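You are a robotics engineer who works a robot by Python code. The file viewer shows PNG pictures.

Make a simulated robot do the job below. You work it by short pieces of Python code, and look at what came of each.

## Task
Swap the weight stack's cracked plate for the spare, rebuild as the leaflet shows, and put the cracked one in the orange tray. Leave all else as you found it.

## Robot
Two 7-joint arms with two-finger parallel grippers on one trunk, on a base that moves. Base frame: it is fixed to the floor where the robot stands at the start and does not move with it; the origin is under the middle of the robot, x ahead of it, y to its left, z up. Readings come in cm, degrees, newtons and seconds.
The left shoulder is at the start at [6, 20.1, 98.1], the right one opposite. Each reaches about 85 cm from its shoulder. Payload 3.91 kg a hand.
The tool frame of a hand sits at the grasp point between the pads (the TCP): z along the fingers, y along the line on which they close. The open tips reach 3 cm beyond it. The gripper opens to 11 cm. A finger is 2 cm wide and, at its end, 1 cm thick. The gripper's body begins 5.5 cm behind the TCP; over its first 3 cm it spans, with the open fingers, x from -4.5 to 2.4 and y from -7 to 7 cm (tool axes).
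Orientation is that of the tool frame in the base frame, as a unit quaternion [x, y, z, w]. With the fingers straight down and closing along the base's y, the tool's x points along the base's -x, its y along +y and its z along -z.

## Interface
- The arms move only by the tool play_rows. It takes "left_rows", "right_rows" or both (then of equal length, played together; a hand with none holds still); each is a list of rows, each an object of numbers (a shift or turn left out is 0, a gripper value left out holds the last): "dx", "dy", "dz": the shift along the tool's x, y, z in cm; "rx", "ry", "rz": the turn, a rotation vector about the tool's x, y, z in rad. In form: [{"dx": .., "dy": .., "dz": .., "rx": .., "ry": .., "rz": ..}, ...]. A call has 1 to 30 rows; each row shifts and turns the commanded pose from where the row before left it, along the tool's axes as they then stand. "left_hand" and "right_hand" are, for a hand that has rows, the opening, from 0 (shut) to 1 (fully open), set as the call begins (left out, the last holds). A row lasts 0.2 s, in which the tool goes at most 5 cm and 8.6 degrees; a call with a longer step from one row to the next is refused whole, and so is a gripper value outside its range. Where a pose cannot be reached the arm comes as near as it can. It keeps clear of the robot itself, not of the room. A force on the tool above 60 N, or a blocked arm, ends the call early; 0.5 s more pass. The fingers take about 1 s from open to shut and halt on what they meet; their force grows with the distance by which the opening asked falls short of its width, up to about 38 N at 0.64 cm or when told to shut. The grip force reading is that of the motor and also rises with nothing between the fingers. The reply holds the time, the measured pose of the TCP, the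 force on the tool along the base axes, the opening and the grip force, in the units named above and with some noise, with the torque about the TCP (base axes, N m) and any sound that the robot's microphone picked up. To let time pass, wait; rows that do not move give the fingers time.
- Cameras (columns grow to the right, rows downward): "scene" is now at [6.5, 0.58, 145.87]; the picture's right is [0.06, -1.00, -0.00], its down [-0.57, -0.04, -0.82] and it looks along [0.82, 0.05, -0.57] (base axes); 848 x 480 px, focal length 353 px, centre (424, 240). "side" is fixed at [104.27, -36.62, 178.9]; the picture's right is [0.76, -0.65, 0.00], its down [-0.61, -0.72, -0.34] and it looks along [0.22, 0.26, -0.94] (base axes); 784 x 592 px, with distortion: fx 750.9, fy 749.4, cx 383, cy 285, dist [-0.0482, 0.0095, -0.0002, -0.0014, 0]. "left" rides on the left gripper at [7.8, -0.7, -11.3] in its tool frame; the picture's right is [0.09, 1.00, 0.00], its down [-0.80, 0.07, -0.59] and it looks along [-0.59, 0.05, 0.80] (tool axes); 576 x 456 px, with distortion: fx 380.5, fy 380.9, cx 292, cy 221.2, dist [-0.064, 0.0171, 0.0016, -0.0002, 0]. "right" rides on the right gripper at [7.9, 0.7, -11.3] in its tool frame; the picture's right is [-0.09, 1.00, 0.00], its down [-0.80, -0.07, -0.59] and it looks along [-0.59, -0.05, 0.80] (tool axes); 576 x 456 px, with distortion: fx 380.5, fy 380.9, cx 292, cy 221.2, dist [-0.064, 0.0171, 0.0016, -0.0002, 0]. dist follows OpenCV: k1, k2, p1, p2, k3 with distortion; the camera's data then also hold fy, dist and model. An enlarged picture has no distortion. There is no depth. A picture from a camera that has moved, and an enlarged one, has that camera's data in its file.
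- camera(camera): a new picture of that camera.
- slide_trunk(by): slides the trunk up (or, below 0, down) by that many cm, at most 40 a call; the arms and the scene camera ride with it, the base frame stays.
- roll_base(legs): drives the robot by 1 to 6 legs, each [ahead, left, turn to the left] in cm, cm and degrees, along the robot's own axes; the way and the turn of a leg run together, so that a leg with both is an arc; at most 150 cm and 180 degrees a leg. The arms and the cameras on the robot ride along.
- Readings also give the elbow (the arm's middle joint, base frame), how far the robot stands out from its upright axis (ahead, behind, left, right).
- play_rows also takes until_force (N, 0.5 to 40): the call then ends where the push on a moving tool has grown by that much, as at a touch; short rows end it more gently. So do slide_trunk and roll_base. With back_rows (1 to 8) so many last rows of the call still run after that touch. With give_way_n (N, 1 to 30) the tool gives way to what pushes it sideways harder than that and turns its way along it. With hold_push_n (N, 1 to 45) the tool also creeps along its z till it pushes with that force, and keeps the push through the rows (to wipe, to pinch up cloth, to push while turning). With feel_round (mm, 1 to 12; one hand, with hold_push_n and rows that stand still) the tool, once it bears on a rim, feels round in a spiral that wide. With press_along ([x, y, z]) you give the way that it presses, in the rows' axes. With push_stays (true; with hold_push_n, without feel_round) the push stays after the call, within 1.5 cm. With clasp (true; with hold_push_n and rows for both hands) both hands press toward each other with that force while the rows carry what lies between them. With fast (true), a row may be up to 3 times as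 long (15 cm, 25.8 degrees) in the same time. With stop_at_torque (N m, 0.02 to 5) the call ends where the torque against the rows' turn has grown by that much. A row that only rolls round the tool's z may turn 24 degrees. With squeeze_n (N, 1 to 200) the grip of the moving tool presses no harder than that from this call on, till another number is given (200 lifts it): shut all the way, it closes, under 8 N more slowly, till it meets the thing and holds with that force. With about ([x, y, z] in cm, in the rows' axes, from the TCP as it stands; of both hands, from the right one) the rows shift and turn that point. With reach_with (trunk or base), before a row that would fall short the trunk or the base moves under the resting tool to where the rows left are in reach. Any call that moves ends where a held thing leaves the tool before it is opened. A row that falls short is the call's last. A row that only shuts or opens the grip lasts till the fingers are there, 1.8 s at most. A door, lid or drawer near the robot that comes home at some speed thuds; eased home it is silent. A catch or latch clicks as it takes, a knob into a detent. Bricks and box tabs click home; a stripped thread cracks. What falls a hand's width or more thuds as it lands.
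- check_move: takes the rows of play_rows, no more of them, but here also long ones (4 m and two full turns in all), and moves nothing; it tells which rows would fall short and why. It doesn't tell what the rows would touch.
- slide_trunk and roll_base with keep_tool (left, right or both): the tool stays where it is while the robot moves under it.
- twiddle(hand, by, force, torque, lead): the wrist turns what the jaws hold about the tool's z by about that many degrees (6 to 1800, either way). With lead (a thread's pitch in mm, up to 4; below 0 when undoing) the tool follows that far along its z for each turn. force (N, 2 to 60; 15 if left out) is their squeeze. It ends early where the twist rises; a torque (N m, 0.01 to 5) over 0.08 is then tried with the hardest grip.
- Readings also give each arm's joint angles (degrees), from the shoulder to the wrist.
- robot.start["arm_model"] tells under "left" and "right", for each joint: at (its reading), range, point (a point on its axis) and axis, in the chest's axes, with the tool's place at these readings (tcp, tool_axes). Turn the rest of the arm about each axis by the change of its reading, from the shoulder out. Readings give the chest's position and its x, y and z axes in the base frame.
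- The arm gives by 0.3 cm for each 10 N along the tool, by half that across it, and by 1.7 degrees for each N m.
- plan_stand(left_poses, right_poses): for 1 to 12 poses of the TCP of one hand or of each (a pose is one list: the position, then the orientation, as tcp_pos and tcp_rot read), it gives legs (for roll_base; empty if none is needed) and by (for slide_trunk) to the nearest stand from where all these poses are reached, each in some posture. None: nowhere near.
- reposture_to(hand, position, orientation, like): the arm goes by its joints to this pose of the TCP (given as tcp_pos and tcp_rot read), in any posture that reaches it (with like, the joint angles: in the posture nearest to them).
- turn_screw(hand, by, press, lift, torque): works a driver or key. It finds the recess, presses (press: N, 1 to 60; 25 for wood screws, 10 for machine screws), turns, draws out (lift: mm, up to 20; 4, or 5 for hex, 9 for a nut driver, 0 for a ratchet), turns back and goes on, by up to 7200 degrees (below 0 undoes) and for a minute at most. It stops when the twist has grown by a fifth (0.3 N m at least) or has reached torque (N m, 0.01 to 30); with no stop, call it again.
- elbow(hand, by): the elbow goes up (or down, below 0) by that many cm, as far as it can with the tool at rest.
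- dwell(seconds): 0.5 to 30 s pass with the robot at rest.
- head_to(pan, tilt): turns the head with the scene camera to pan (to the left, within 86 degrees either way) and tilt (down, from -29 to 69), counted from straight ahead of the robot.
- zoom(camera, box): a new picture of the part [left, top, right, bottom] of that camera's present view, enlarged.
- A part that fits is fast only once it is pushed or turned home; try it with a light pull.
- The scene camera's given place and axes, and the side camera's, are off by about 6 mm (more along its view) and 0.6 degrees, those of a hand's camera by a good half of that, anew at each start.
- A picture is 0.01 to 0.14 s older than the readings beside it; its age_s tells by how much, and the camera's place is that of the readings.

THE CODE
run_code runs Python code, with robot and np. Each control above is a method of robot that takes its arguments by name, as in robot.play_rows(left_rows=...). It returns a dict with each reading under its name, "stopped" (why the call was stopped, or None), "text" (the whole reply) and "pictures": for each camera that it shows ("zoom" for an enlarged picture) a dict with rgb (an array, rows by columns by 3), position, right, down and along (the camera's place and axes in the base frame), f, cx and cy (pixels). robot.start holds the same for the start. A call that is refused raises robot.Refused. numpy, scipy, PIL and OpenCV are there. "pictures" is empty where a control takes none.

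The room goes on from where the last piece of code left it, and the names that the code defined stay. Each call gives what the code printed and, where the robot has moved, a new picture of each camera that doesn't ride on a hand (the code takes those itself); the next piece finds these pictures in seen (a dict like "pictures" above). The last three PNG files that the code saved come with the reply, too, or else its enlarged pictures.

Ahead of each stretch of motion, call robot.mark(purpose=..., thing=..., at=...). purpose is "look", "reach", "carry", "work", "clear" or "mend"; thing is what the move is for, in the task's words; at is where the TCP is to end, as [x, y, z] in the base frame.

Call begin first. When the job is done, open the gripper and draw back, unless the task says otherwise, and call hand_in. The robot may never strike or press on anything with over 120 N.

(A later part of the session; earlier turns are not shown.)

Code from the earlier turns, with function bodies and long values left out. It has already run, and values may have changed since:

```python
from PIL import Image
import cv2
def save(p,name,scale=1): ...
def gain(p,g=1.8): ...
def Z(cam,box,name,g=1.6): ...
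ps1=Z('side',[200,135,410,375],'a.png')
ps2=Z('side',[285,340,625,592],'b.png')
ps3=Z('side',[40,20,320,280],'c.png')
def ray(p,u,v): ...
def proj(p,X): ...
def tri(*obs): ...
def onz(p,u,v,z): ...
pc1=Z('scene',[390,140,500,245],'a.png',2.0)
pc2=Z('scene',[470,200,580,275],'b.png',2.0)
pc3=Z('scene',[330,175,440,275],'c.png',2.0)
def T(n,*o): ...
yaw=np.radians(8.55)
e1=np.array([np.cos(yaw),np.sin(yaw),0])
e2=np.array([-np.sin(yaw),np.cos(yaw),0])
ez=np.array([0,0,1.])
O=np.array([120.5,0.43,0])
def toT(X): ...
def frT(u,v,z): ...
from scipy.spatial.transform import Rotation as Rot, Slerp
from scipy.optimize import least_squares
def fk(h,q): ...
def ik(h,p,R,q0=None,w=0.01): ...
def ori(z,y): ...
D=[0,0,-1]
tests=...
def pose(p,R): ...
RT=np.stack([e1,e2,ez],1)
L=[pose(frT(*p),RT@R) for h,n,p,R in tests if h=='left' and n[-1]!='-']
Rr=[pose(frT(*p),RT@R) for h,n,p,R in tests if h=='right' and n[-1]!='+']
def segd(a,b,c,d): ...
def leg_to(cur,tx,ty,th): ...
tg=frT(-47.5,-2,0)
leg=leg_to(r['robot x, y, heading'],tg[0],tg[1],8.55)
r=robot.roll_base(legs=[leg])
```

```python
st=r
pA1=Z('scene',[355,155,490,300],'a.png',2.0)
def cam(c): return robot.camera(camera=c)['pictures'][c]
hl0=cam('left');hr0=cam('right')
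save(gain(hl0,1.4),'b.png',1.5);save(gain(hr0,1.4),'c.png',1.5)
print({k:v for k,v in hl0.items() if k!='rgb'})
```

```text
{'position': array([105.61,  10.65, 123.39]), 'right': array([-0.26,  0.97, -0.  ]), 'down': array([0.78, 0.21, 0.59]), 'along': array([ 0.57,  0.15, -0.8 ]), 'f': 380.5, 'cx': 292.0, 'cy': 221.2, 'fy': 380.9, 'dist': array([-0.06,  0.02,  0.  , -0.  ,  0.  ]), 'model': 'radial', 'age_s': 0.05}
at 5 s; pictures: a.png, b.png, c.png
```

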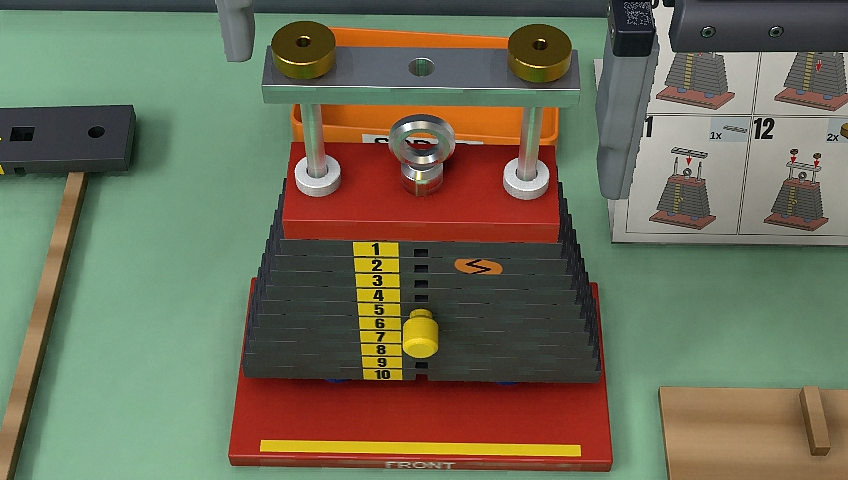

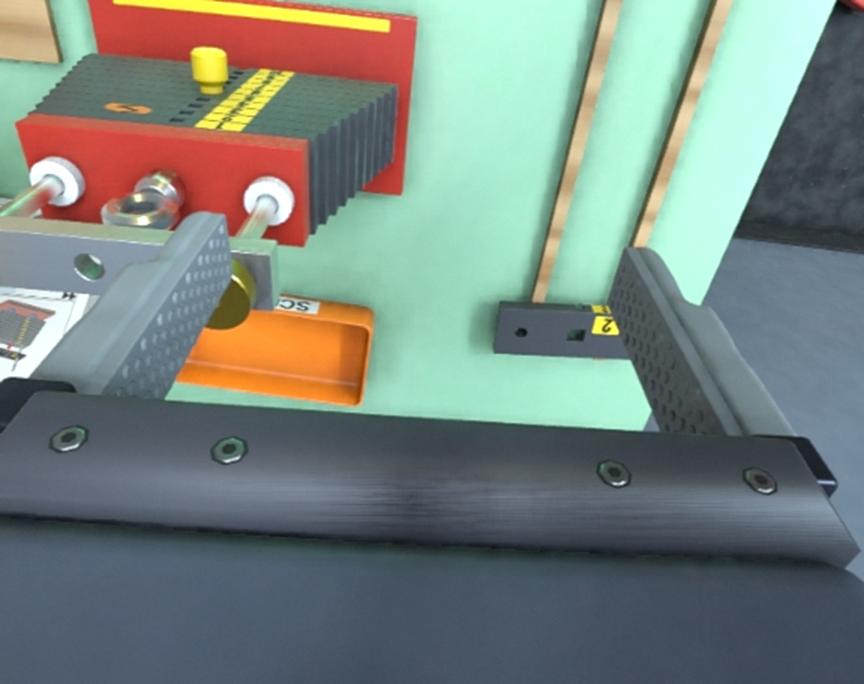

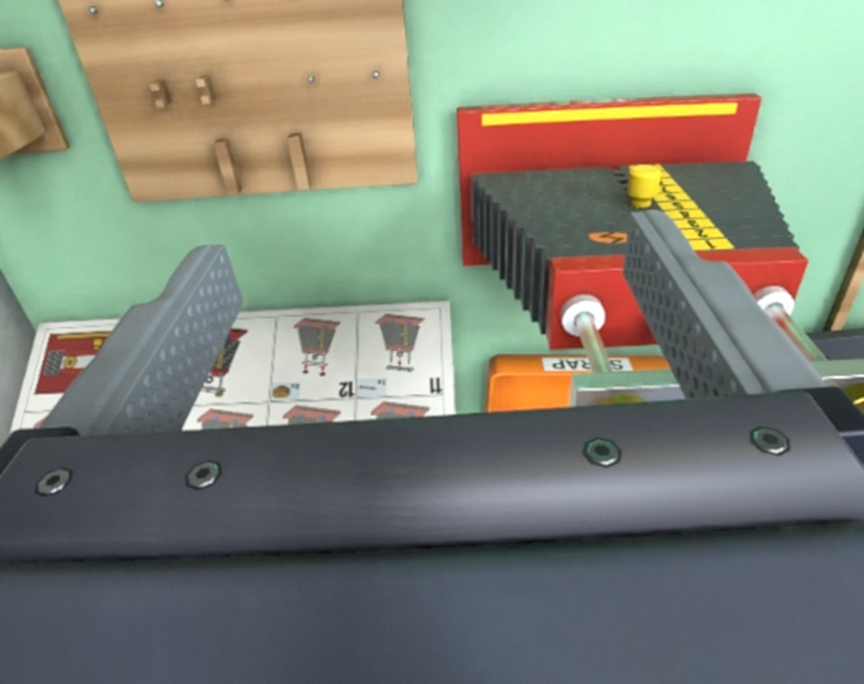

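```python
print(repr(hl0['right'].tolist()),hl0['position'].tolist())
zl1=Z('left',[0,0,290,230],'a.png',1.1)
zr1=Z('right',[295,50,576,272],'b.png',1.1)
zl2=Z('left',[310,160,460,279],'c.png',1.3)
print(zl1['rgb'].shape,zl1['f'])
```

```text
[-0.2598, 0.9657, -0.0006] [105.61, 10.65, 123.39]
(454, 576, 3) 714.9
at 5 s; pictures: a.png, b.png, c.png
```

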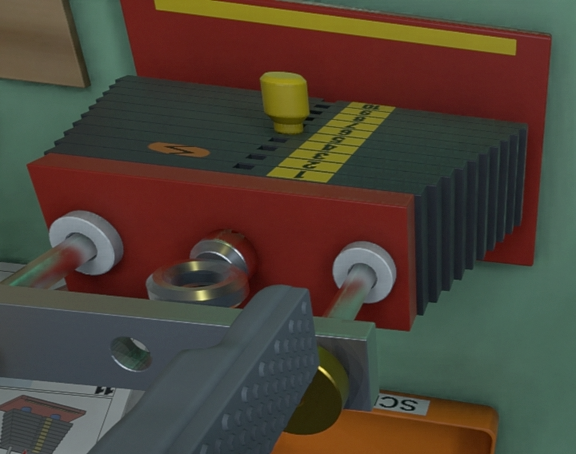

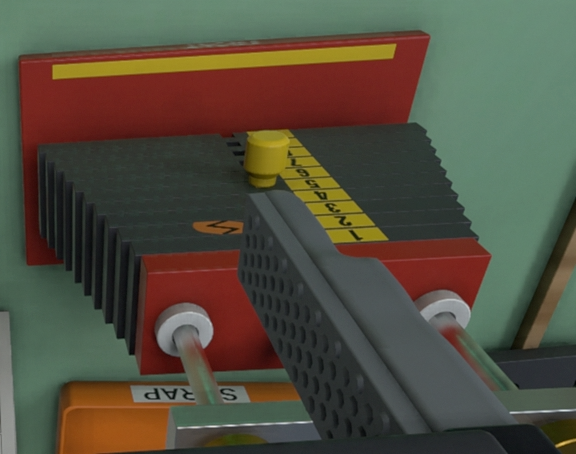

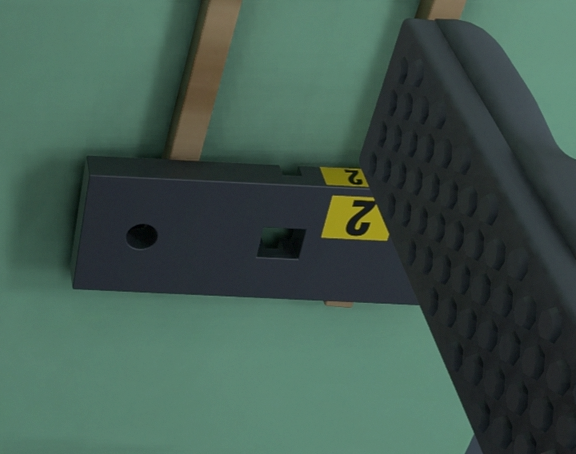

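```python
pA2=Z('scene',[230,170,360,245],'a.png',2.0)
pA3=Z('scene',[485,260,645,365],'b.png',2.0)
zr2=Z('right',[30,0,290,150],'c.png',1.1)
```

```text
at 5 s; pictures: a.png, b.png, c.png
```

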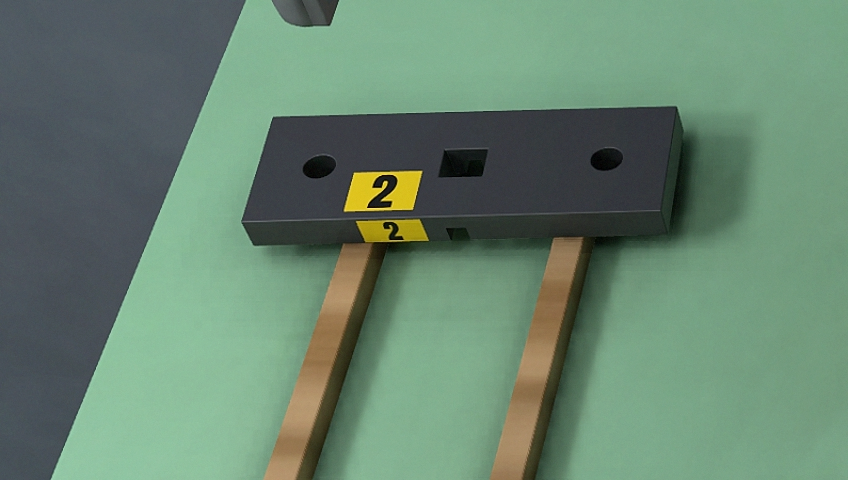

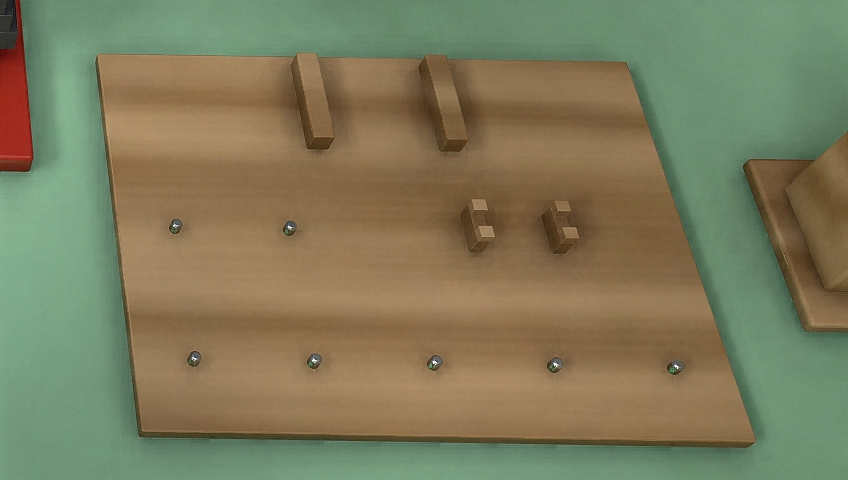

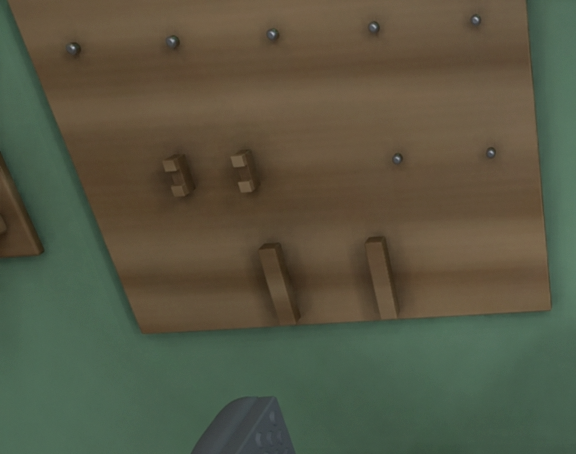

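```python
OBS=[]  # (name, camname, pic, u, v, sigma_px)
def add(cn,p,sig=1.0,**k):
    for n,(u,v) in k.items(): OBS.append((n,cn,p,u,v,sig))
add('scene',pA1,sFL=(260,451),sFR=(581,456),sBL=(261,440),sBR=(580,445),labL=(353,242),labR=(398,242),nutL=(303.5,42),nutR=(540,45),bar=(421,67.5),pin=(421,347))
add('side',ps1,sFL=(196,322),sBL=(206,312),sFR=(445,536),sBR=(454,527),nutL=(246,58),nutR=(423,202),bar=(338,143),labL=(274,230))
add('scene',pc1,sFL=(297,428),sBL=(297,422),sFR=(552,415),sBR=(551,410),labL=(377,210),labR=(410,209),nutL=(349,48),nutR=(502,43),bar=(425,65),pin=(427,300))
add('left',zl1,sFL=(517,40),sBL=(515,54),sBR=(155,9),labL=(329,183),labR=(267,176),bar=(131,354),pin=(283,76))
add('right',zr1,sFL=(396,44),sBL=(394,58),sFR=(52,66),sBR=(53,79),labL=(388,239),pin=(267,136))
add('scene',pA2,hR=(606.5,159),hL=(319.5,166.5),l1=(354,172),l2=(423,171),l3=(414,210),l4=(344,211),spBR=(677,107),spFR=(662,211))
add('side',ps3,hR=(609,165),hL=(493,85),l1=(505,98),l2=(532,116),l3=(513,137),l4=(486,118),spBR=(661,160),spFR=(613,211))
add('left',zl2,hR=(142,236.5),l2=(321,238),l3=(331,196),spBR=(73,289),spFR=(90,176))
add('scene',pc3,hR=(383,113),spBR=(411,97))
add('scene',pA3,1.5,peg1=(175,225),peg2=(290,226),peg3=(194,357),peg4=(315,359),peg5=(435,361),peg6=(556,363),peg7=(676,366))
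add('side',ps2,1.5,peg1=(155,161),peg2=(218,217),peg3=(87,237),peg4=(150,295),peg5=(214,353),peg6=(280,413),peg7=(347,475))
add('scene',pc2,1.5,peg1=(247,225),peg2=(336,221),peg3=(277,287),peg4=(370,283),peg5=(461,278),peg6=(552,272))
add('right',zr2,1.5,peg1=(491,153),peg2=(397,159),peg3=(476,20),peg4=(374,28),peg5=(273,35),peg6=(173,42),peg7=(72,49))
CAMS=['scene','side','left','right']
CD={c:np.zeros(6) for c in CAMS}
def fix(p,cn,d=None):
    d=CD[cn] if d is None else d
    R=np.array([p['right'],p['down'],p['along']],float).T
    U,_,Vt=np.linalg.svd(R);R=U@Vt
    q=dict(p);q['position']=np.array(p['position'])+R@d[:3]
    R2=R@Rot.from_rotvec(np.radians(d[3:])).as_matrix()
    q['right'],q['down'],q['along']=R2.T;return q
PT={};FIXPT={}
def BA(verbose=True):
    global PT
    names=sorted(set(o[0] for o in OBS if sum(1 for k in OBS if k[0]==o[0])>1))
    obs=[o for o in OBS if o[0] in names]
    pics=[];
    for o in obs:
        if not any(o[2] is q[0] for q in pics): pics.append((o[2],o[1]))
    keyof=lambda p,c:(c,)+tuple(np.round(p['position'],0))+tuple(np.round(p['along'],1))
    groups=sorted(set(keyof(p,c) for p,c in pics if c!='side'))
    X0=np.array([PT[n] if n in PT else tri(*[(o[2],o[3],o[4]) for o in obs if o[0]==n])[0] for n in names])
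    x0=np.r_[np.concatenate([CD[c] for c in CAMS]),np.zeros(6*len(groups)),X0.ravel()]
    pri=np.array([[.45,.45,.7,.45,.45,.45]]*2+[[.25,.25,.4,.25,.25,.25]]*2).ravel()
    gp=np.tile([.04,.04,.04,.06,.06,.06],len(groups))
    G=6*len(groups)
    idx=[[i for i,o in enumerate(obs) if o[2] is p] for p,c in pics]
    ni=np.array([names.index(o[0]) for o in obs]);uv=np.array([[o[3],o[4]] for o in obs],float);sg=np.array([o[5] for o in obs])
    gi=[groups.index(keyof(p,c)) if c!='side' else -1 for p,c in pics]
    def f(x):
        X=x[24+G:].reshape(-1,3);res=np.zeros((len(obs),2))
        for (p,c),ii,g in zip(pics,idx,gi):
            d=x[6*CAMS.index(c):6*CAMS.index(c)+6]
            if g>=0:d=d+x[24+6*g:30+6*g]
            res[ii]=(proj(fix(p,c,d),X[ni[ii]])-uv[ii])/sg[ii,None]
        ex=[(X[names.index(n)]@a-b)/s for n,a,b,s in CONS if n in names]
        return np.r_[res.ravel(),x[:24]/pri,x[24:24+G]/gp,ex]
    s=least_squares(f,x0,loss='soft_l1',f_scale=1.5)
    for i,c in enumerate(CAMS): CD[c]=s.x[6*i:6*i+6]
    PT.update(dict(zip(names,s.x[24+G:].reshape(-1,3))))
    C=np.linalg.inv(s.jac.T@s.jac);sd_=np.sqrt(np.diag(C))
    if verbose:
        res=f(s.x)[:2*len(obs)].reshape(-1,2)
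        print('rms',np.sqrt((res**2).mean()))
        for o,e in zip(obs,res):
            if np.abs(e).max()>2: print('  big',o[0],o[1],e)
        for i,c in enumerate(CAMS): print(c,CD[c],sd_[6*i:6*i+6])
    return names,sd_[24+G:].reshape(-1,3)
CONS=[]
names,sds=BA()
for n,s_ in zip(names,sds): print(n,PT[n],toT(PT[n]),s_)
```

```text
rms 0.45752003822206955
  big spBR side [-0.52 -2.26]
scene [-0.07 -0.35  0.91  0.38  0.47  0.22] [0.2  0.22 0.29 0.11 0.11 0.16]
side [-0.12  0.25 -0.35  0.2  -0.1   0.22] [0.29 0.27 0.33 0.15 0.17 0.16]
left [-0.08 -0.1  -0.24 -0.02  0.04  0.06] [0.19 0.18 0.27 0.15 0.16 0.16]
right [ 0.1   0.08  0.13  0.16  0.06 -0.16] [0.19 0.18 0.26 0.2  0.17 0.17]
bar [120.01  -0.21 103.71] [ -0.58  -0.56 103.71] [0.21 0.19 0.24]
hL [133.31  37.91  78.46] [18.24 35.16 78.46] [0.31 0.28 0.36]
hR [135.48  27.09  78.52] [18.78 24.14 78.52] [0.28 0.23 0.29]
l1 [133.33  36.55  78.36] [18.06 33.81 78.36] [0.31 0.28 0.35]
l2 [133.85  33.97  78.34] [18.18 31.18 78.34] [0.31 0.26 0.35]
l3 [131.81  33.46  78.43] [16.09 30.99 78.43] [0.29 0.26 0.34]
l4 [131.29  36.06  78.43] [15.96 33.63 78.43] [0.3  0.28 0.35]
labL [116.75   2.96  93.68] [-3.34  3.06 93.68] [0.21 0.19 0.24]
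labR [117.12   0.54  93.72] [-3.33  0.62 93.72] [0.21 0.19 0.25]
nutL [119.18   5.23 105.17] [ -0.59   4.94 105.17] [0.21 0.19 0.25]
nutR [120.81  -5.67 105.19] [ -0.6   -6.07 105.19] [0.21 0.19 0.24]
peg1 [112.75 -19.52  77.22] [-10.63 -18.57  77.22] [0.23 0.22 0.25]
peg2 [113.5  -24.5   77.21] [-10.63 -23.61  77.21] [0.23 0.22 0.25]
peg3 [106.81 -20.4   77.24] [-16.63 -18.56  77.24] [0.22 0.22 0.24]
peg4 [107.57 -25.38  77.19] [-16.62 -23.6   77.19] [0.22 0.23 0.25]
peg5 [108.3  -30.31  77.21] [-16.64 -28.58  77.21] [0.22 0.23 0.25]
peg6 [109.02 -35.25  77.27] [-16.66 -33.57  77.27] [0.23 0.23 0.25]
peg7 [109.73 -40.21  77.27] [-16.7  -38.59  77.27] [0.23 0.25 0.3 ]
pin [114.88  -1.02  87.2 ] [-5.78 -0.6  87.2 ] [0.21 0.2  0.25]
sBL [112.77   8.79  77.44] [-6.4   9.42 77.44] [0.22 0.21 0.24]
sBR [115.76 -11.02  77.36] [ -6.39 -10.62  77.36] [0.22 0.22 0.24]
sFL [112.04   8.71  77.32] [-7.14  9.45 77.32] [0.22 0.21 0.24]
sFR [115.03 -11.12  77.32] [ -7.12 -10.61  77.32] [0.22 0.22 0.25]
spBR [138.66  25.28  78.5 ] [21.65 21.87 78.5 ] [0.29 0.23 0.3 ]
spFR [133.59  24.33  78.06] [16.5  21.69 78.06] [0.28 0.23 0.32]
at 5 s; pictures: none, as the robot has not moved
```

```python
def setframe():
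    global O,e1,e2,RT,yaw
    d=(PT['sFL']-PT['sFR'])+(PT['sBL']-PT['sBR'])+(PT['nutL']-PT['nutR'])
    yaw=np.arctan2(-d[0],d[1]);e1=np.array([np.cos(yaw),np.sin(yaw),0]);e2=np.array([-np.sin(yaw),np.cos(yaw),0])
    O=(PT['nutL']+PT['nutR']+PT['bar'])/3;O[2]=0;RT=np.stack([e1,e2,ez],1);print('O',O,'yaw',np.degrees(yaw))
setframe()
def TT(n,*o):
    X,e=tri(*[(fix(p,c),u,v) for c,p,u,v in o]);print(n,toT(X),e);return toT(X)
def onu(c,p,u,v,uu):
    o,d=ray(fix(p,c),u,v);t=(uu-(o-O)@e1)/(d@e1);return toT(o+t*d)
def oz(c,p,u,v,z): return toT(onz(fix(p,c),u,v,z))
TT('redFL',('scene',pA1,283,222),('left',zl1,409,208),('right',zr1,489,256),('side',ps1,220,170))
TT('redFR',('scene',pA1,560,224),('left',zl1,28,164),('right',zr1,147,268),('side',ps1,430,349))
TT('redBL',('scene',pA1,290,143),('left',zl1,410,330))
TT('redBR',('scene',pA1,556,146),('side',ps1,502,268),('right',zr1,143,373))
TT('barFL',('scene',pA1,262,85),('side',ps1,202,68),('left',zl1,370,336))
TT('barFR',('scene',pA1,580,90),('side',ps1,438,262))
TT('barBR',('scene',pA1,576,50),('side',ps1,479,222))
for n,u,v in [('lab top',375,242),('1/2',375,257),('2/3',377,273),('3/4',378,288),('4/5',379,302),('5/6',380,316),('10 bottom',383,380),('hole1 top',421,250),('hole1bot',421,257)]: print(n,onu('scene',pA1,u,v,-2.7))
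for n,u,v in [('lab top',393,209.5),('1/2',393,226),('2/3',393,243),('9/10',390,355),('10 bottom',390,370)]: print(n,onu('scene',pc1,u,v,-2.7))
for n,u,v in [('nut left',328,48),('nut right',370,48),('ringtop',423,109),('ringL',399,132),('ringR',446,132),('rodL',342,130),('rodR',356,130),('bushL',333,166),('bushR',364,166)]: print(n,onu('scene',pc1,u,v,0))
for n,u,v in [('nut front top',349,55),('nut front bot',349,69),('bar top',349,77),('bar bot',349,91)]: print(n,onu('scene',pc1,u,v,-1.5))
print('knob',onu('scene',pA1,403,340,-4.8),onu('scene',pA1,439,340,-4.8),toT(PT['pin']))
for n,a,b,c in [('cr1F',(486,232),(315,315),(239,160)),('cr1B',(478,205),(329,297),(246,187)),('cr2F',(571,233),(363,357),(170,165)),('cr2B',(561,207),(377,340),(177,190)),('rail1F',(321,137),(289,184),(375,243)),('rail2F',(456,139),(366,254),(269,249)),('boardBL',(98,55),(222,28),(551,309))]:
    TT(n,('scene',pA3,*a),('side',ps2,*b),('right',zr2,*c))
for k in ['hL','hR','nutL','nutR','bar','peg1','peg3','sFL']: print(k,toT(PT[k]))
```

```text
O [120.    -0.22   0.  ] yaw 8.564735808946622
redFL [-2.6   7.22 95.23] [0.09, 0.03, 0.06, 0.05]
redFR [-2.72 -7.23 95.26] [0.08, 0.03, 0.14, 0.07]
redBL [ 2.6   7.21 95.6 ] [0.06, 0.06]
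redBR [ 2.65 -7.17 95.55] [0.08, 0.05, 0.09]
barFL [ -1.32   7.51 103.6 ] [0.05, 0.05, 0.09]
barFR [ -1.29  -7.42 103.62] [0.03, 0.03]
barBR [  1.39  -7.44 103.61] [0.03, 0.03]
lab top [-2.7   2.45 93.65]
1/2 [-2.7   2.49 92.34]
2/3 [-2.7   2.43 90.9 ]
3/4 [-2.7   2.42 89.5 ]
4/5 [-2.7   2.4  88.15]
5/6 [-2.7   2.39 86.75]
10 bottom [-2.7   2.41 79.7 ]
hole1 top [-2.7   0.01 93.01]
hole1bot [-2.7   0.01 92.4 ]
lab top [-2.7   2.4  93.68]
1/2 [-2.7   2.37 92.33]
2/3 [-2.7   2.34 90.93]
9/10 [-2.7   2.34 81.19]
10 bottom [-2.7   2.31 79.81]
nut left [ -0.    7.  105.2]
nut right [ -0.     3.98 105.1 ]
ringtop [ -0.    -0.   100.36]
ringL [-0.    1.73 98.63]
ringR [-0.   -1.79 98.5 ]
rodL [-0.    5.96 98.95]
rodR [-0.    4.92 98.91]
bushL [-0.    6.61 96.13]
bushR [-0.    4.29 96.04]
nut front top [ -1.5    5.65 105.19]
nut front bot [ -1.5    5.65 104.16]
bar top [ -1.5    5.64 103.57]
bar bot [ -1.5    5.63 102.53]
knob [-4.8   0.99 87.44] [-4.8  -1.04 87.49] [-5.19 -0.04 87.2 ]
cr1F [-10.72 -31.03  78.3 ] [0.02, 0.01, 0.03]
cr1B [ -9.42 -31.01  78.33] [0.02, 0.02, 0.03]
cr2F [-10.74 -34.61  78.45] [0.01, 0.03, 0.02]
cr2B [ -9.49 -34.62  78.41] [0.07, 0.03, 0.08]
rail1F [ -5.89 -25.    77.72] [0.02, 0.02, 0.03]
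rail2F [ -6.   -31.    77.86] [0.05, 0.06, 0.04]
boardBL [ -1.12 -15.58  76.74] [0.01, 0.02, 0.02]
hL [18.84 35.72 78.46]
hR [19.37 24.7  78.52]
nutL [  0.     5.51 105.17]
nutR [ -0.01  -5.51 105.19]
bar [  0.01   0.   103.71]
peg1 [-10.05 -18.01  77.22]
peg3 [-16.04 -17.99  77.24]
sFL [-6.54 10.01 77.32]
at 5 s; pictures: none, as the robot has not moved
```

```python
def tool(h,s=None):
    s=s or st
    return np.array(s[h+'_tcp_pos'],float),Rot.from_quat(s[h+'_tcp_rot']).as_matrix()
def overlay(p,c,segs,name,g=1.6,scale=1):
    im=np.ascontiguousarray(gain(p,g));q=fix(p,c)
    if scale!=1: im=cv2.resize(im,None,fx=scale,fy=scale,interpolation=cv2.INTER_CUBIC)
    for pts,col in segs:
        uv=(np.atleast_2d(proj(q,pts))+0.5)*scale-0.5
        if np.abs(uv).max()>1e4: continue
        if len(uv)==1: cv2.circle(im,tuple((uv[0]*16).astype(int)),2*16,col,1,cv2.LINE_AA,4)
        else: cv2.polylines(im,[(uv*16).astype(np.int32)],False,col,1,cv2.LINE_AA,4)
    Image.fromarray(im).save(name)
def toolsegs(h,s=None):
    s=s or st;p,R=tool(h,s);w=s[h+'_width']/2;S=[]
    f=lambda L:[p+R@np.array(x,float) for x in L]
    for sg in(1,-1):
        S.append((f([(1,sg*w,-3),(1,sg*w,3),(-1,sg*w,3),(-1,sg*w,-3)]),(255,0,0)))
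    for z in(-5.5,-8.5): S.append((f([(2.4,7,z),(-4.5,7,z),(-4.5,-7,z),(2.4,-7,z),(2.4,7,z)]),(0,255,255)))
    for x in(5.5,-5.5): S.append((f([(x,0,2),(x,0,-10.7)]),(255,255,0)))
    return S
p=Z('side',[0,0,240,180],'a.png');overlay(p,'side',toolsegs('left'),'a.png',2.2)
p=Z('scene',[220,0,400,185],'b.png');overlay(p,'scene',toolsegs('left'),'b.png',2.5)
overlay(hr0,'right',toolsegs('right'),'c.png',1.2,1.5)
```

```text
at 5 s; pictures: a.png, b.png, c.png
```

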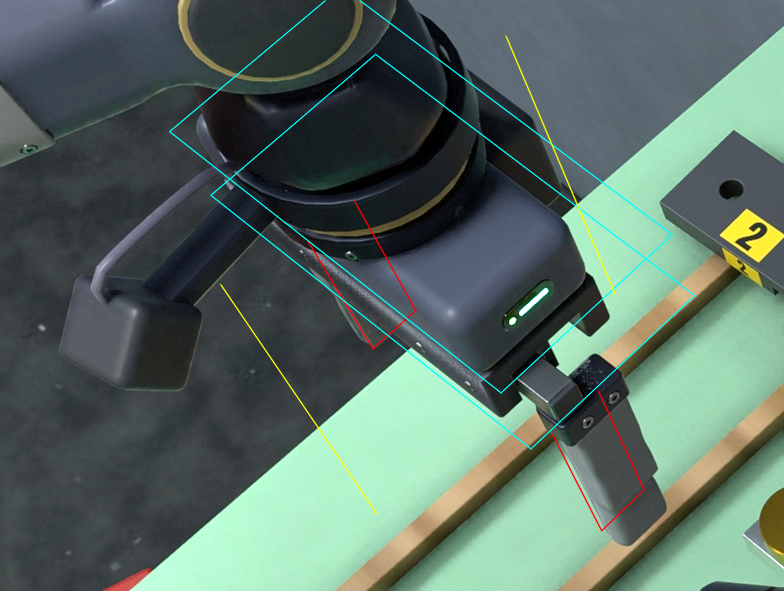

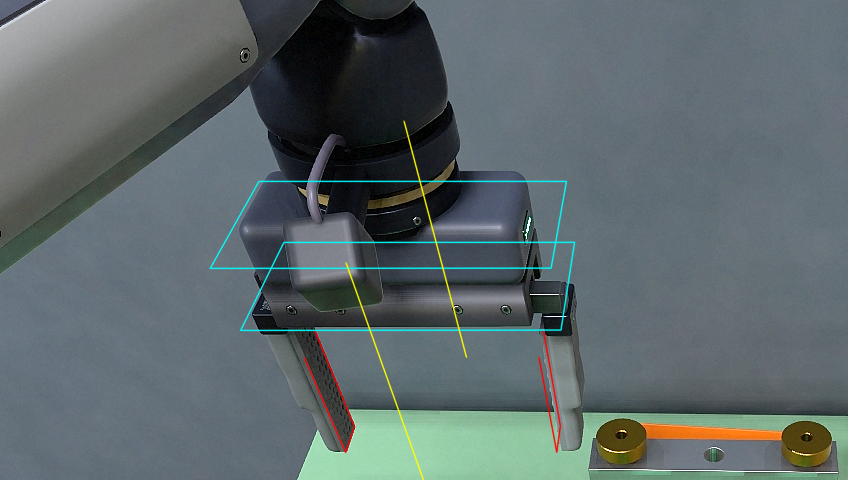

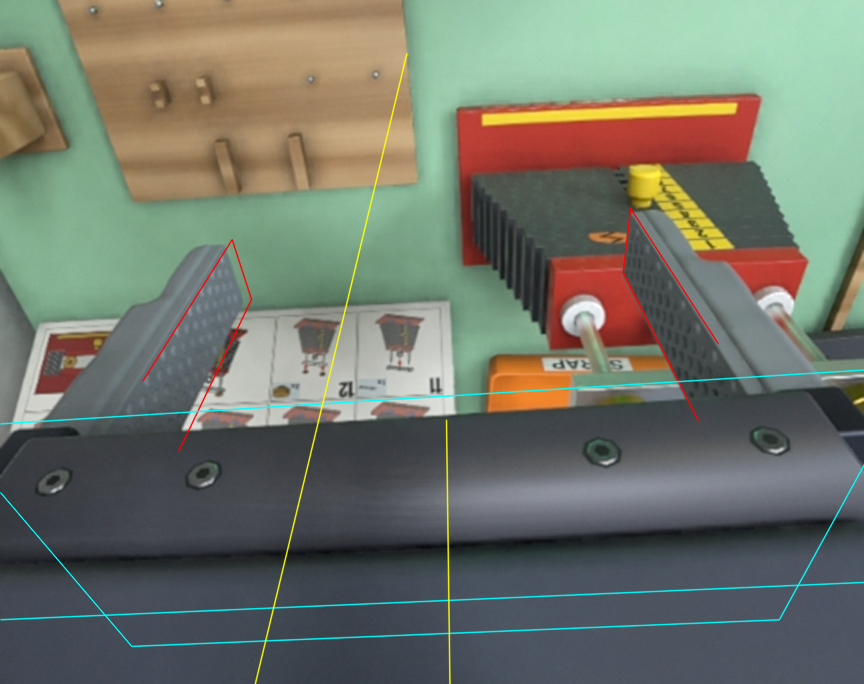

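```python
def ZZ(c,box): return robot.zoom(camera=c,box=box)['pictures']['zoom']
fr1=ZZ('right',[100,140,196,216]);fr2=ZZ('right',[385,120,481,196]);fl1=ZZ('left',[85,120,181,196]);fl2=ZZ('left',[375,140,471,216])
Image.fromarray(np.vstack([np.hstack([gain(fr1,1.7),gain(fr2,1.7)]),np.hstack([gain(fl1,1.7),gain(fl2,1.7)])])).save('a.png')
print(fr1['rgb'].shape)
fs1=Z('scene',[235,90,385,180],'b.png',2.6)
fs2=Z('scene',[465,130,630,222],'c.png',2.6)
```

```text
(454, 576, 3)
at 5 s; pictures: a.png, b.png, c.png
```

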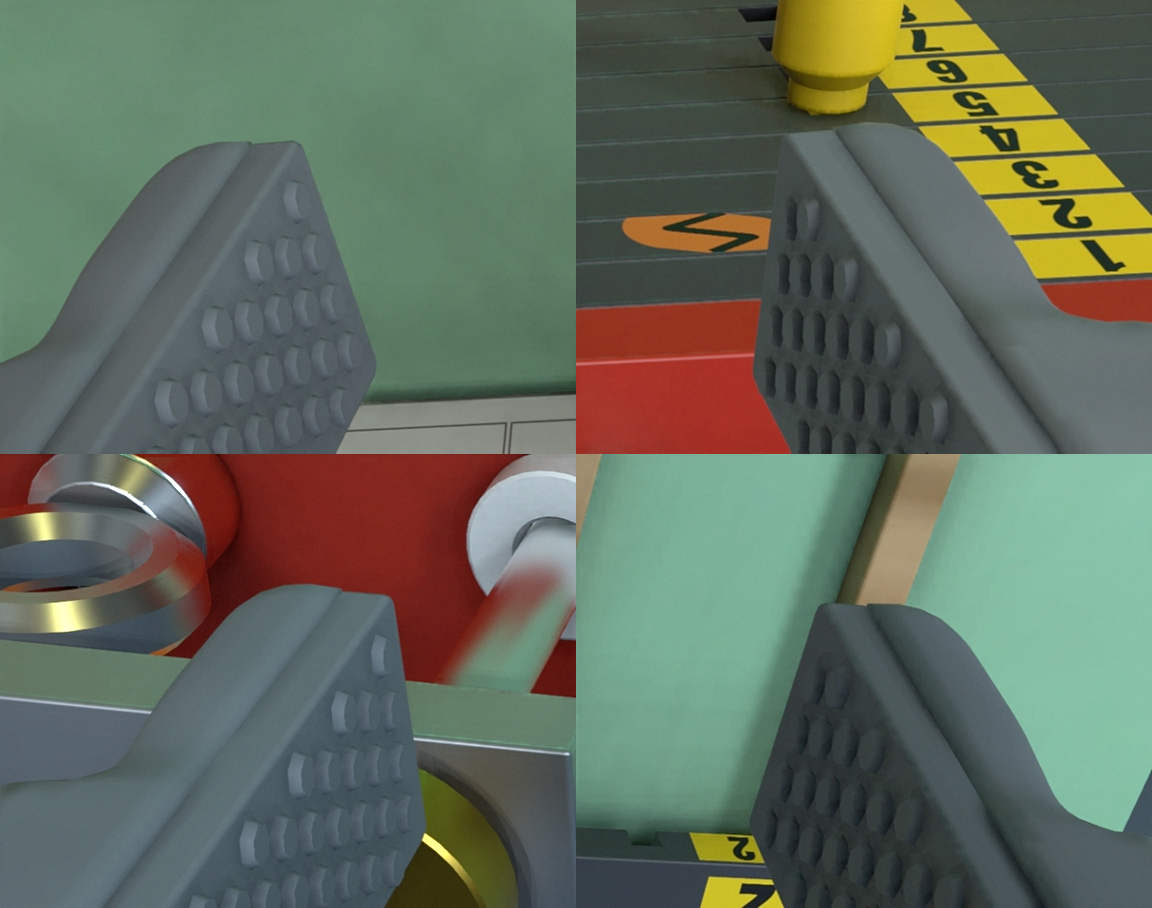

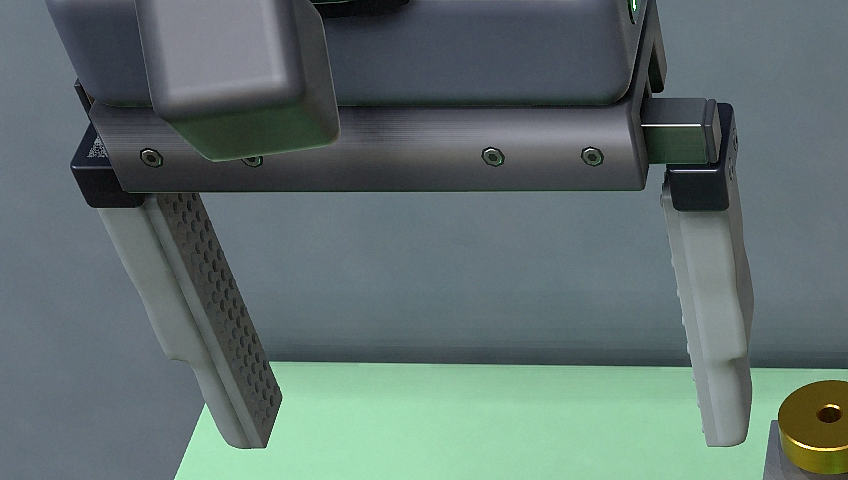

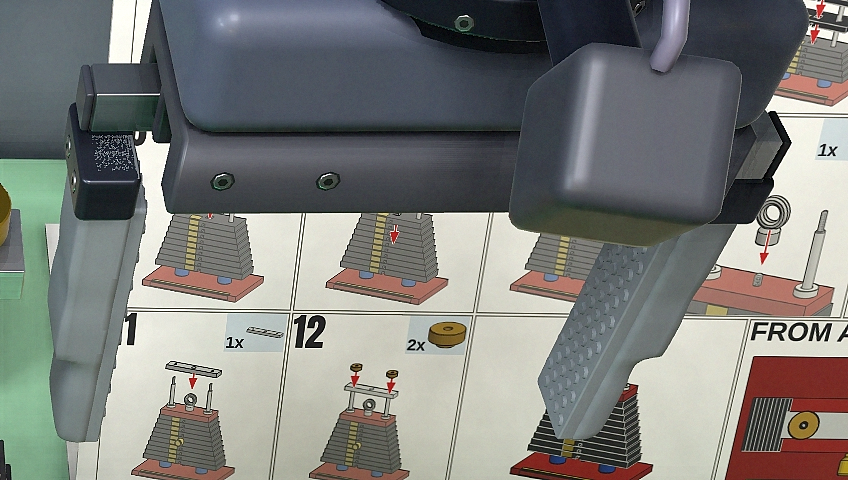

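```python
rr=robot.camera(camera='right');print(rr.keys(),rr['text'])
for h,p_ in(('right',rr['pictures']['right']),('right',hr0),('right',fr1),('left',hl0),('left',fl1)):
    p,R=tool(h);print(h,np.round(R.T@(p_['position']-p),3).tolist(),np.round(R.T@np.array([p_['right'],p_['down'],p_['along']]).T,4).T.tolist())
print(st['right_tcp_rot'],st['right_tcp_pos'])
```

```text
dict_keys(['stopped', 'text', 'taken', 'pictures']) taken
right [7.892, 0.803, -11.334] [[-0.088, 0.9961, 0.0003], [-0.8012, -0.0707, -0.5942], [-0.592, -0.0525, 0.8042]]
right [7.892, 0.803, -11.334] [[-0.088, 0.9961, 0.0003], [-0.8012, -0.0707, -0.5942], [-0.592, -0.0525, 0.8042]]
right [7.892, 0.803, -11.334] [[-0.088, 0.9961, 0.0003], [-0.8012, -0.0707, -0.5942], [-0.592, -0.0525, 0.8042]]
left [7.758, -0.599, -11.23] [[0.0904, 0.9959, 0.0006], [-0.8015, 0.0731, -0.5935], [-0.5911, 0.0532, 0.8048]]
left [7.758, -0.599, -11.23] [[0.0904, 0.9959, 0.0006], [-0.8015, 0.0731, -0.5935], [-0.5911, 0.0532, 0.8048]]
[-0.086, 0.996, 0.0, -0.001] [110.69, -15.16, 111.83]
at 5 s; pictures: none, as the robot has not moved
```

```python
def camR(p):
    R=np.array([p['right'],p['down'],p['along']],float).T;U,_,Vt=np.linalg.svd(R);return U@Vt
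MS={'left':[],'right':[]}
MOUNT={'right':[np.array([7.9,0.7,-11.3]),None],'left':[np.array([7.8,-0.7,-11.3]),None]}
for h,p_ in(('right',hr0),('left',hl0)):
    MOUNT[h][1]=tool(h)[1].T@camR(p_)
def toolfrom(h,p):
    R=camR(p)@MOUNT[h][1].T;return np.array(p['position'])-R@MOUNT[h][0],R
TOBS=[] # (hand, handpic, width, kind, sx, sy, cam, pic,u,v,sig)
def addt(h,hp,w,c,p,sig,L):
    for kind,sx,sy,u,v in L: TOBS.append((h,hp,w,kind,sx,sy,c,p,u,v,sig))
s15=lambda x:(x+.5)/1.5-.5
addt('right',hr0,11,'right',fr1,3,[('tip',1,-1,300,142),('tip',-1,-1,377,366)])
addt('right',hr0,11,'right',fr2,3,[('tip',1,1,210,134),('tip',-1,1,177,376)])
addt('left',hl0,11,'left',fl1,3,[('tip',1,-1,391,142),('tip',-1,-1,425,374)])
addt('left',hl0,11,'left',fl2,3,[('tip',1,1,245,150),('tip',-1,1,175,372)])
addt('left',hl0,11,'scene',fs1,2,[('tip',1,1,266,448),('tip',-1,1,283,398),('tip',1,-1,707,446),('s2',1,1,151,158),('s1',1,-1,493,157),('s2',1,-1,592,157)])
addt('right',hr0,11,'scene',fs2,2,[('tip',1,1,97,441),('tip',1,-1,556,439),('tip',-1,-1,538,381),('s2',1,1,222,182),('s1',1,1,328,182)])
addt('right',hr0,11,'right',hr0,1,[(k,1,s,s15(u),s15(v)) for k,s,u,v in[('s2',-1,53,482),('s1',-1,203,475),('s1',1,602,451),('s2',1,770,440)]])
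addt('left',hl0,11,'left',hl0,1,[(k,1,s,s15(u),s15(v)) for k,s,u,v in[('s2',-1,69,439),('s1',-1,229,450),('s1',1,613,473),('s2',1,760,481)]])
TP=np.array([0.95,0.05,3.0,2.2,-6.0,2.3,4.2]);TP0=TP.copy();TPS=np.array([.08,.1,.05,2,2,2,2])
def BA(verbose=True):
    global PT,TP
    names=sorted(set(o[0] for o in OBS if sum(1 for k in OBS if k[0]==o[0])>1))
    obs=[o for o in OBS if o[0] in names]
    pics=[]
    for o in obs:
        if not any(o[2] is q[0] for q in pics): pics.append((o[2],o[1]))
    keyof=lambda p,c:(c,)+tuple(np.round(p['position'],0))+tuple(np.round(p['along'],1))
    groups=sorted(set(keyof(p,c) for p,c in pics if c!='side'))
    X0=np.array([PT[n] if n in PT else tri(*[(fix(o[2],o[1]),o[3],o[4]) for o in obs if o[0]==n])[0] for n in names])
    x0=np.r_[np.concatenate([CD[c] for c in CAMS]),np.zeros(6*len(groups)),X0.ravel(),TP]
    pri=np.array([[.45,.45,.7,.45,.45,.45]]*2+[[.25,.25,.4,.25,.25,.25]]*2).ravel()
    gp=np.tile([.04,.04,.04,.06,.06,.06],len(groups));G=6*len(groups)
    idx=[[i for i,o in enumerate(obs) if o[2] is p] for p,c in pics]
    ni=np.array([names.index(o[0]) for o in obs]);uv=np.array([[o[3],o[4]] for o in obs],float);sg=np.array([o[5] for o in obs])
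    gi=[groups.index(keyof(p,c)) if c!='side' else -1 for p,c in pics]
    tt=[toolfrom(o[0],o[1]) for o in TOBS]
    tg=[groups.index(keyof(o[7],o[6])) if (o[6]=='scene' and keyof(o[7],o[6]) in groups) else -1 for o in TOBS]
    def f(x):
        X=x[24+G:-7].reshape(-1,3);res=np.zeros((len(obs),2));tp=x[-7:]
        for (p,c),ii,g in zip(pics,idx,gi):
            d=x[6*CAMS.index(c):6*CAMS.index(c)+6]
            if g>=0:d=d+x[24+6*g:30+6*g]
            res[ii]=(proj(fix(p,c,d),X[ni[ii]])-uv[ii])/sg[ii,None]
        rt=[];cache={}
        for (h,hp,w,kind,sx,sy,c,p,u,v,sig),(tp_,tR),g in zip(TOBS,tt,tg):
            L=[sx*tp[0],sy*(w/2+tp[1]),tp[2]] if kind=='tip' else [tp[3],sy*tp[5 if kind=='s1' else 6],tp[4]]
            if id(p) not in cache:
                d=x[6*CAMS.index(c):6*CAMS.index(c)+6]
                if g>=0:d=d+x[24+6*g:30+6*g]
                cache[id(p)]=fix(p,c,d)
            rt.append((proj(cache[id(p)],tp_+tR@L)-[u,v])/sig)
        ex=[(X[names.index(n)]@a-b)/s for n,a,b,s in CONS if n in names]
        return np.r_[res.ravel(),np.ravel(rt),x[:24]/pri,x[24:24+G]/gp,(tp-TP0)/TPS,ex]
    s=least_squares(f,x0,loss='soft_l1',f_scale=1.5,max_nfev=25)
    for i,c in enumerate(CAMS): CD[c]=s.x[6*i:6*i+6]
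    PT.update(dict(zip(names,s.x[24+G:-7].reshape(-1,3))));TP=s.x[-7:]
    C=np.linalg.inv(s.jac.T@s.jac);sd_=np.sqrt(np.diag(C))
    if verbose:
        res=f(s.x)[:2*len(obs)+2*len(TOBS)].reshape(-1,2)
        print('rms',np.sqrt((res**2).mean()),'TP',TP)
        for o,e in zip([o[:2] for o in obs]+[(o[0],)+o[3:7] for o in TOBS],res):
            if np.abs(e).max()>2: print('  big',o,e)
        for i,c in enumerate(CAMS): print(c,CD[c],sd_[6*i:6*i+6])
    return dict(zip(names,sd_[24+G:-7].reshape(-1,3)))
import time;t0=time.time()
sds=BA();setframe();print(time.time()-t0)
for n in ['nutL','nutR','bar','pin','hL','hR','peg1','peg7','sFL','sFR','labL']: print(n,PT[n],toT(PT[n]),sds[n])
```

```text
rms 0.4660872992308354 TP [ 0.96  0.1   3.    2.32 -6.45  2.53  4.61]
  big ('spBR', 'side') [-0.45 -2.43]
scene [-0.3  -0.39  0.88  0.3   0.44  0.19] [0.07 0.11 0.09 0.1  0.07 0.07]
side [-0.15  0.05 -0.29  0.15 -0.21  0.26] [0.23 0.16 0.14 0.1  0.14 0.1 ]
left [ 0.39 -0.14 -0.23 -0.04 -0.08 -0.04] [0.02 0.04 0.07 0.12 0.07 0.07]
right [ 0.28  0.01  0.13  0.23  0.15 -0.09] [0.02 0.05 0.07 0.13 0.08 0.07]
O [119.98   0.06   0.  ] yaw 8.558045969091063
8.732188940048218
nutL [119.17   5.52 105.08] [  0.     5.51 105.08] [0.09 0.05 0.11]
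nutR [120.79  -5.4  105.11] [ -0.02  -5.52 105.11] [0.09 0.04 0.11]
bar [119.99   0.07 103.6 ] [  0.01   0.01 103.6 ] [0.07 0.04 0.09]
pin [114.8   -0.75  87.11] [-5.24 -0.04 87.11] [0.08 0.05 0.14]
hL [133.26  38.27  78.3 ] [18.81 35.81 78.3 ] [0.19 0.18 0.25]
hR [135.42  27.42  78.39] [19.34 24.75 78.39] [0.15 0.1  0.17]
peg1 [112.65 -19.26  77.17] [-10.13 -18.02  77.17] [0.1  0.06 0.15]
peg7 [109.63 -39.96  77.23] [-16.19 -38.03  77.23] [0.1 0.1 0.2]
sFL [111.94   8.99  77.25] [-6.62 10.03 77.25] [0.09 0.05 0.13]
sFR [114.94 -10.85  77.25] [ -6.61 -10.05  77.25] [0.09 0.05 0.14]
labL [116.7    3.25  93.57] [-2.78  3.64 93.57] [0.07 0.04 0.1 ]
at 5 s; pictures: none, as the robot has not moved
```

```python
def toolT(h,s=None):
    p,R=tool(h,s);return toT(p),RT.T@R
def mkpath(p0,R0,wps,rad=2.5):
    # wps: list of (pos,R or None) in table frame -> dense path with rounded corners
    Ps=[np.array(p0,float)]+[np.array(w[0],float) for w in wps];Rs=[R0]
    for w in wps: Rs.append(Rs[-1] if len(w)<2 or w[1] is None else w[1])
    rads=[0]+[(w[2] if len(w)>2 else rad) for w in wps]
    n=len(Ps)-1;Ls=[max(np.linalg.norm(Ps[i+1]-Ps[i]),1e-6) for i in range(n)]
    lin=lambda s:(lambda i:Ps[i]+(Ps[i+1]-Ps[i])*(s-i))(min(int(s),n-1))
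    S=np.linspace(0,n,200*n+1);pos=np.array([lin(s) for s in S])
    for i in range(1,n):
        ra=min(rads[i],Ls[i-1]*(0.5 if i>1 else .9),Ls[i]*(0.5 if i<n-1 else .9))
        if ra<=0: continue
        a=ra/Ls[i-1];b=ra/Ls[i];A=lin(i-a);B=lin(i+b)
        m=(S>i-a)&(S<i+b);t=np.where(S[m]<i,(S[m]-(i-a))/a/2,.5+(S[m]-i)/b/2)[:,None]
        pos[m]=(1-t)**2*A+2*t*(1-t)*Ps[i]+t*t*B
    sl=Slerp(np.arange(n+1),Rot.from_matrix(np.array(Rs)))
    return pos,sl(S)
def cost(pos,rs,v,w):
    d=np.linalg.norm(np.diff(pos,axis=0),axis=1)/v;a=np.degrees((rs[:-1].inv()*rs[1:]).magnitude())/w
    return np.r_[0,np.cumsum(np.maximum(d,a)+1e-9)]
def ease(N):
    k=min(3,N//2);w=np.ones(N)
    for i in range(k): w[i]=w[N-1-i]=(i+1)/(k+1)
    return np.r_[0,np.cumsum(w)]/w.sum(),w.sum()
def nrows(c):
    N=1
    while ease(N)[1]<c[-1]:N+=1
    return N
def torows(pos,rs,c,N):
    tt=ease(N)[0]*c[-1];ix=np.interp(tt,c,np.arange(len(c)))
    pp=np.stack([np.interp(ix,np.arange(len(c)),pos[:,k]) for k in range(3)],1)
    RR=Slerp(np.arange(len(c)),rs)(np.clip(ix,0,len(c)-1));rows=[]
    for i in range(N):
        d=RR[i].inv().apply(pp[i+1]-pp[i]);a=(RR[i].inv()*RR[i+1]).as_rotvec()
        rows.append(dict(dx=float(d[0]),dy=float(d[1]),dz=float(d[2]),rx=float(a[0]),ry=float(a[1]),rz=float(a[2])))
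    return rows
def plan(left=None,right=None,v=4.2,w=7.8,hold=0):
    pl={}
    for h,wp in(('left',left),('right',right)):
        if wp is not None:
            pos,rs=mkpath(*toolT(h),wp);pl[h]=(pos,rs,cost(pos,rs,v,w))
    N=max(nrows(x[2]) for x in pl.values())
    return {h+'_rows':torows(*x,N)+[dict(dz=0.)]*hold for h,x in pl.items()}
def show(r,hs=('left','right')):
    if r.get('stopped'): print('STOPPED:',r['stopped'])
    known=('time','left_','right_','trunk','robot x','stands','chest','head pan')
    for l in r['text'].split('\n'):
        if not l.startswith(known): print('  >',l)
    for h in hs:
        p,R=toolT(h,r)
        print(f"t={r['time']} {h}: p={p} z={np.round(R[:,2],3).tolist()} yawy={np.degrees(np.arctan2(R[1,1],R[0,1])):.1f} F={RT.T@np.array(r[h+'_contact_force'])} M={RT.T@np.array(r[h+'_wrist_torque'])} w={r[h+'_width']} g={r[h+'_gripper_force']} q={r[h+'_joint angles']}")
def go(left=None,right=None,v=4.2,w=7.8,hold=0,lw=None,rw=None,**k):
    global st
    a=plan(left,right,v,w,hold)
    if lw is not None:k['left_hand']=lw/11
    if rw is not None:k['right_hand']=rw/11
    n=len(next(iter(a.values())))
    for i in range(0,n,30):
        st=robot.play_rows(**{kk:x[i:i+30] for kk,x in a.items()},**k)
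        if st.get('stopped'):break
    show(st,[x[:-5] for x in a]);return st
def chk(left=None,right=None,**k):
    a=plan(left,right,**k);print(len(next(iter(a.values()))),'rows:',robot.check_move(**a)['text'])
def mark(pur,thing,p): robot.mark(purpose=pur,thing=thing,at=[round(float(x),1) for x in frT(*p)])
RV=ori(D,[0,1,0]);RUL=ori(D,[1,0,0]);RUR=ori(D,[-1,0,0])
print(toolT('left'),toolT('right'))
wl=[((-8,29,108),RUL)];wr=[((0,-5.5,110.3),RV)]
chk(wl,wr)
mark('reach','right thumb nut',wr[-1][0])
go(wl,wr,lw=7.6,rw=4.8)
hr1=cam('right');zr3=Z('right',[200,90,390,240],'a.png',1.3)
hl1=cam('left');save(gain(hl1,1.2),'b.png',1.5)
```

```text
(array([ -4.9 ,  13.38, 112.16]), array([[-1.  , -0.02,  0.  ],
       [-0.02,  1.  ,  0.  ],
       [ 0.  ,  0.  , -1.  ]])) (array([-11.46, -13.67, 111.83]), array([[-1.  , -0.02, -0.  ],
       [-0.02,  1.  ,  0.  ],
       [ 0.  ,  0.  , -1.  ]]))
15 rows: every row is in reach
  > left joints allow a turn about the tool's z of: [80.0, -260.0]
  > right joints allow a turn about the tool's z of: [150.0, -230.0]
t=9.5 left: p=[ -7.93  29.03 108.02] z=[-0.0, -0.003, -1.0] yawy=-0.0 F=[ 0.49 -0.78  0.1 ] M=[-0.02 -0.01 -0.01] w=7.6 g=0.0 q=[-2.5, 4.0, 0.7, 89.5, -20.0, 87.8, -87.1]
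t=9.5 right: p=[  0.08  -5.51 110.28] z=[-0.002, -0.002, -1.0] yawy=90.4 F=[-0.12 -0.79 -0.2 ] M=[0.03 0.01 0.  ] w=4.85 g=0.1 q=[-24.8, 30.2, 11.6, 66.9, -22.1, 95.3, 36.8]
at 9 s; pictures: scene, side, a.png, b.png
```

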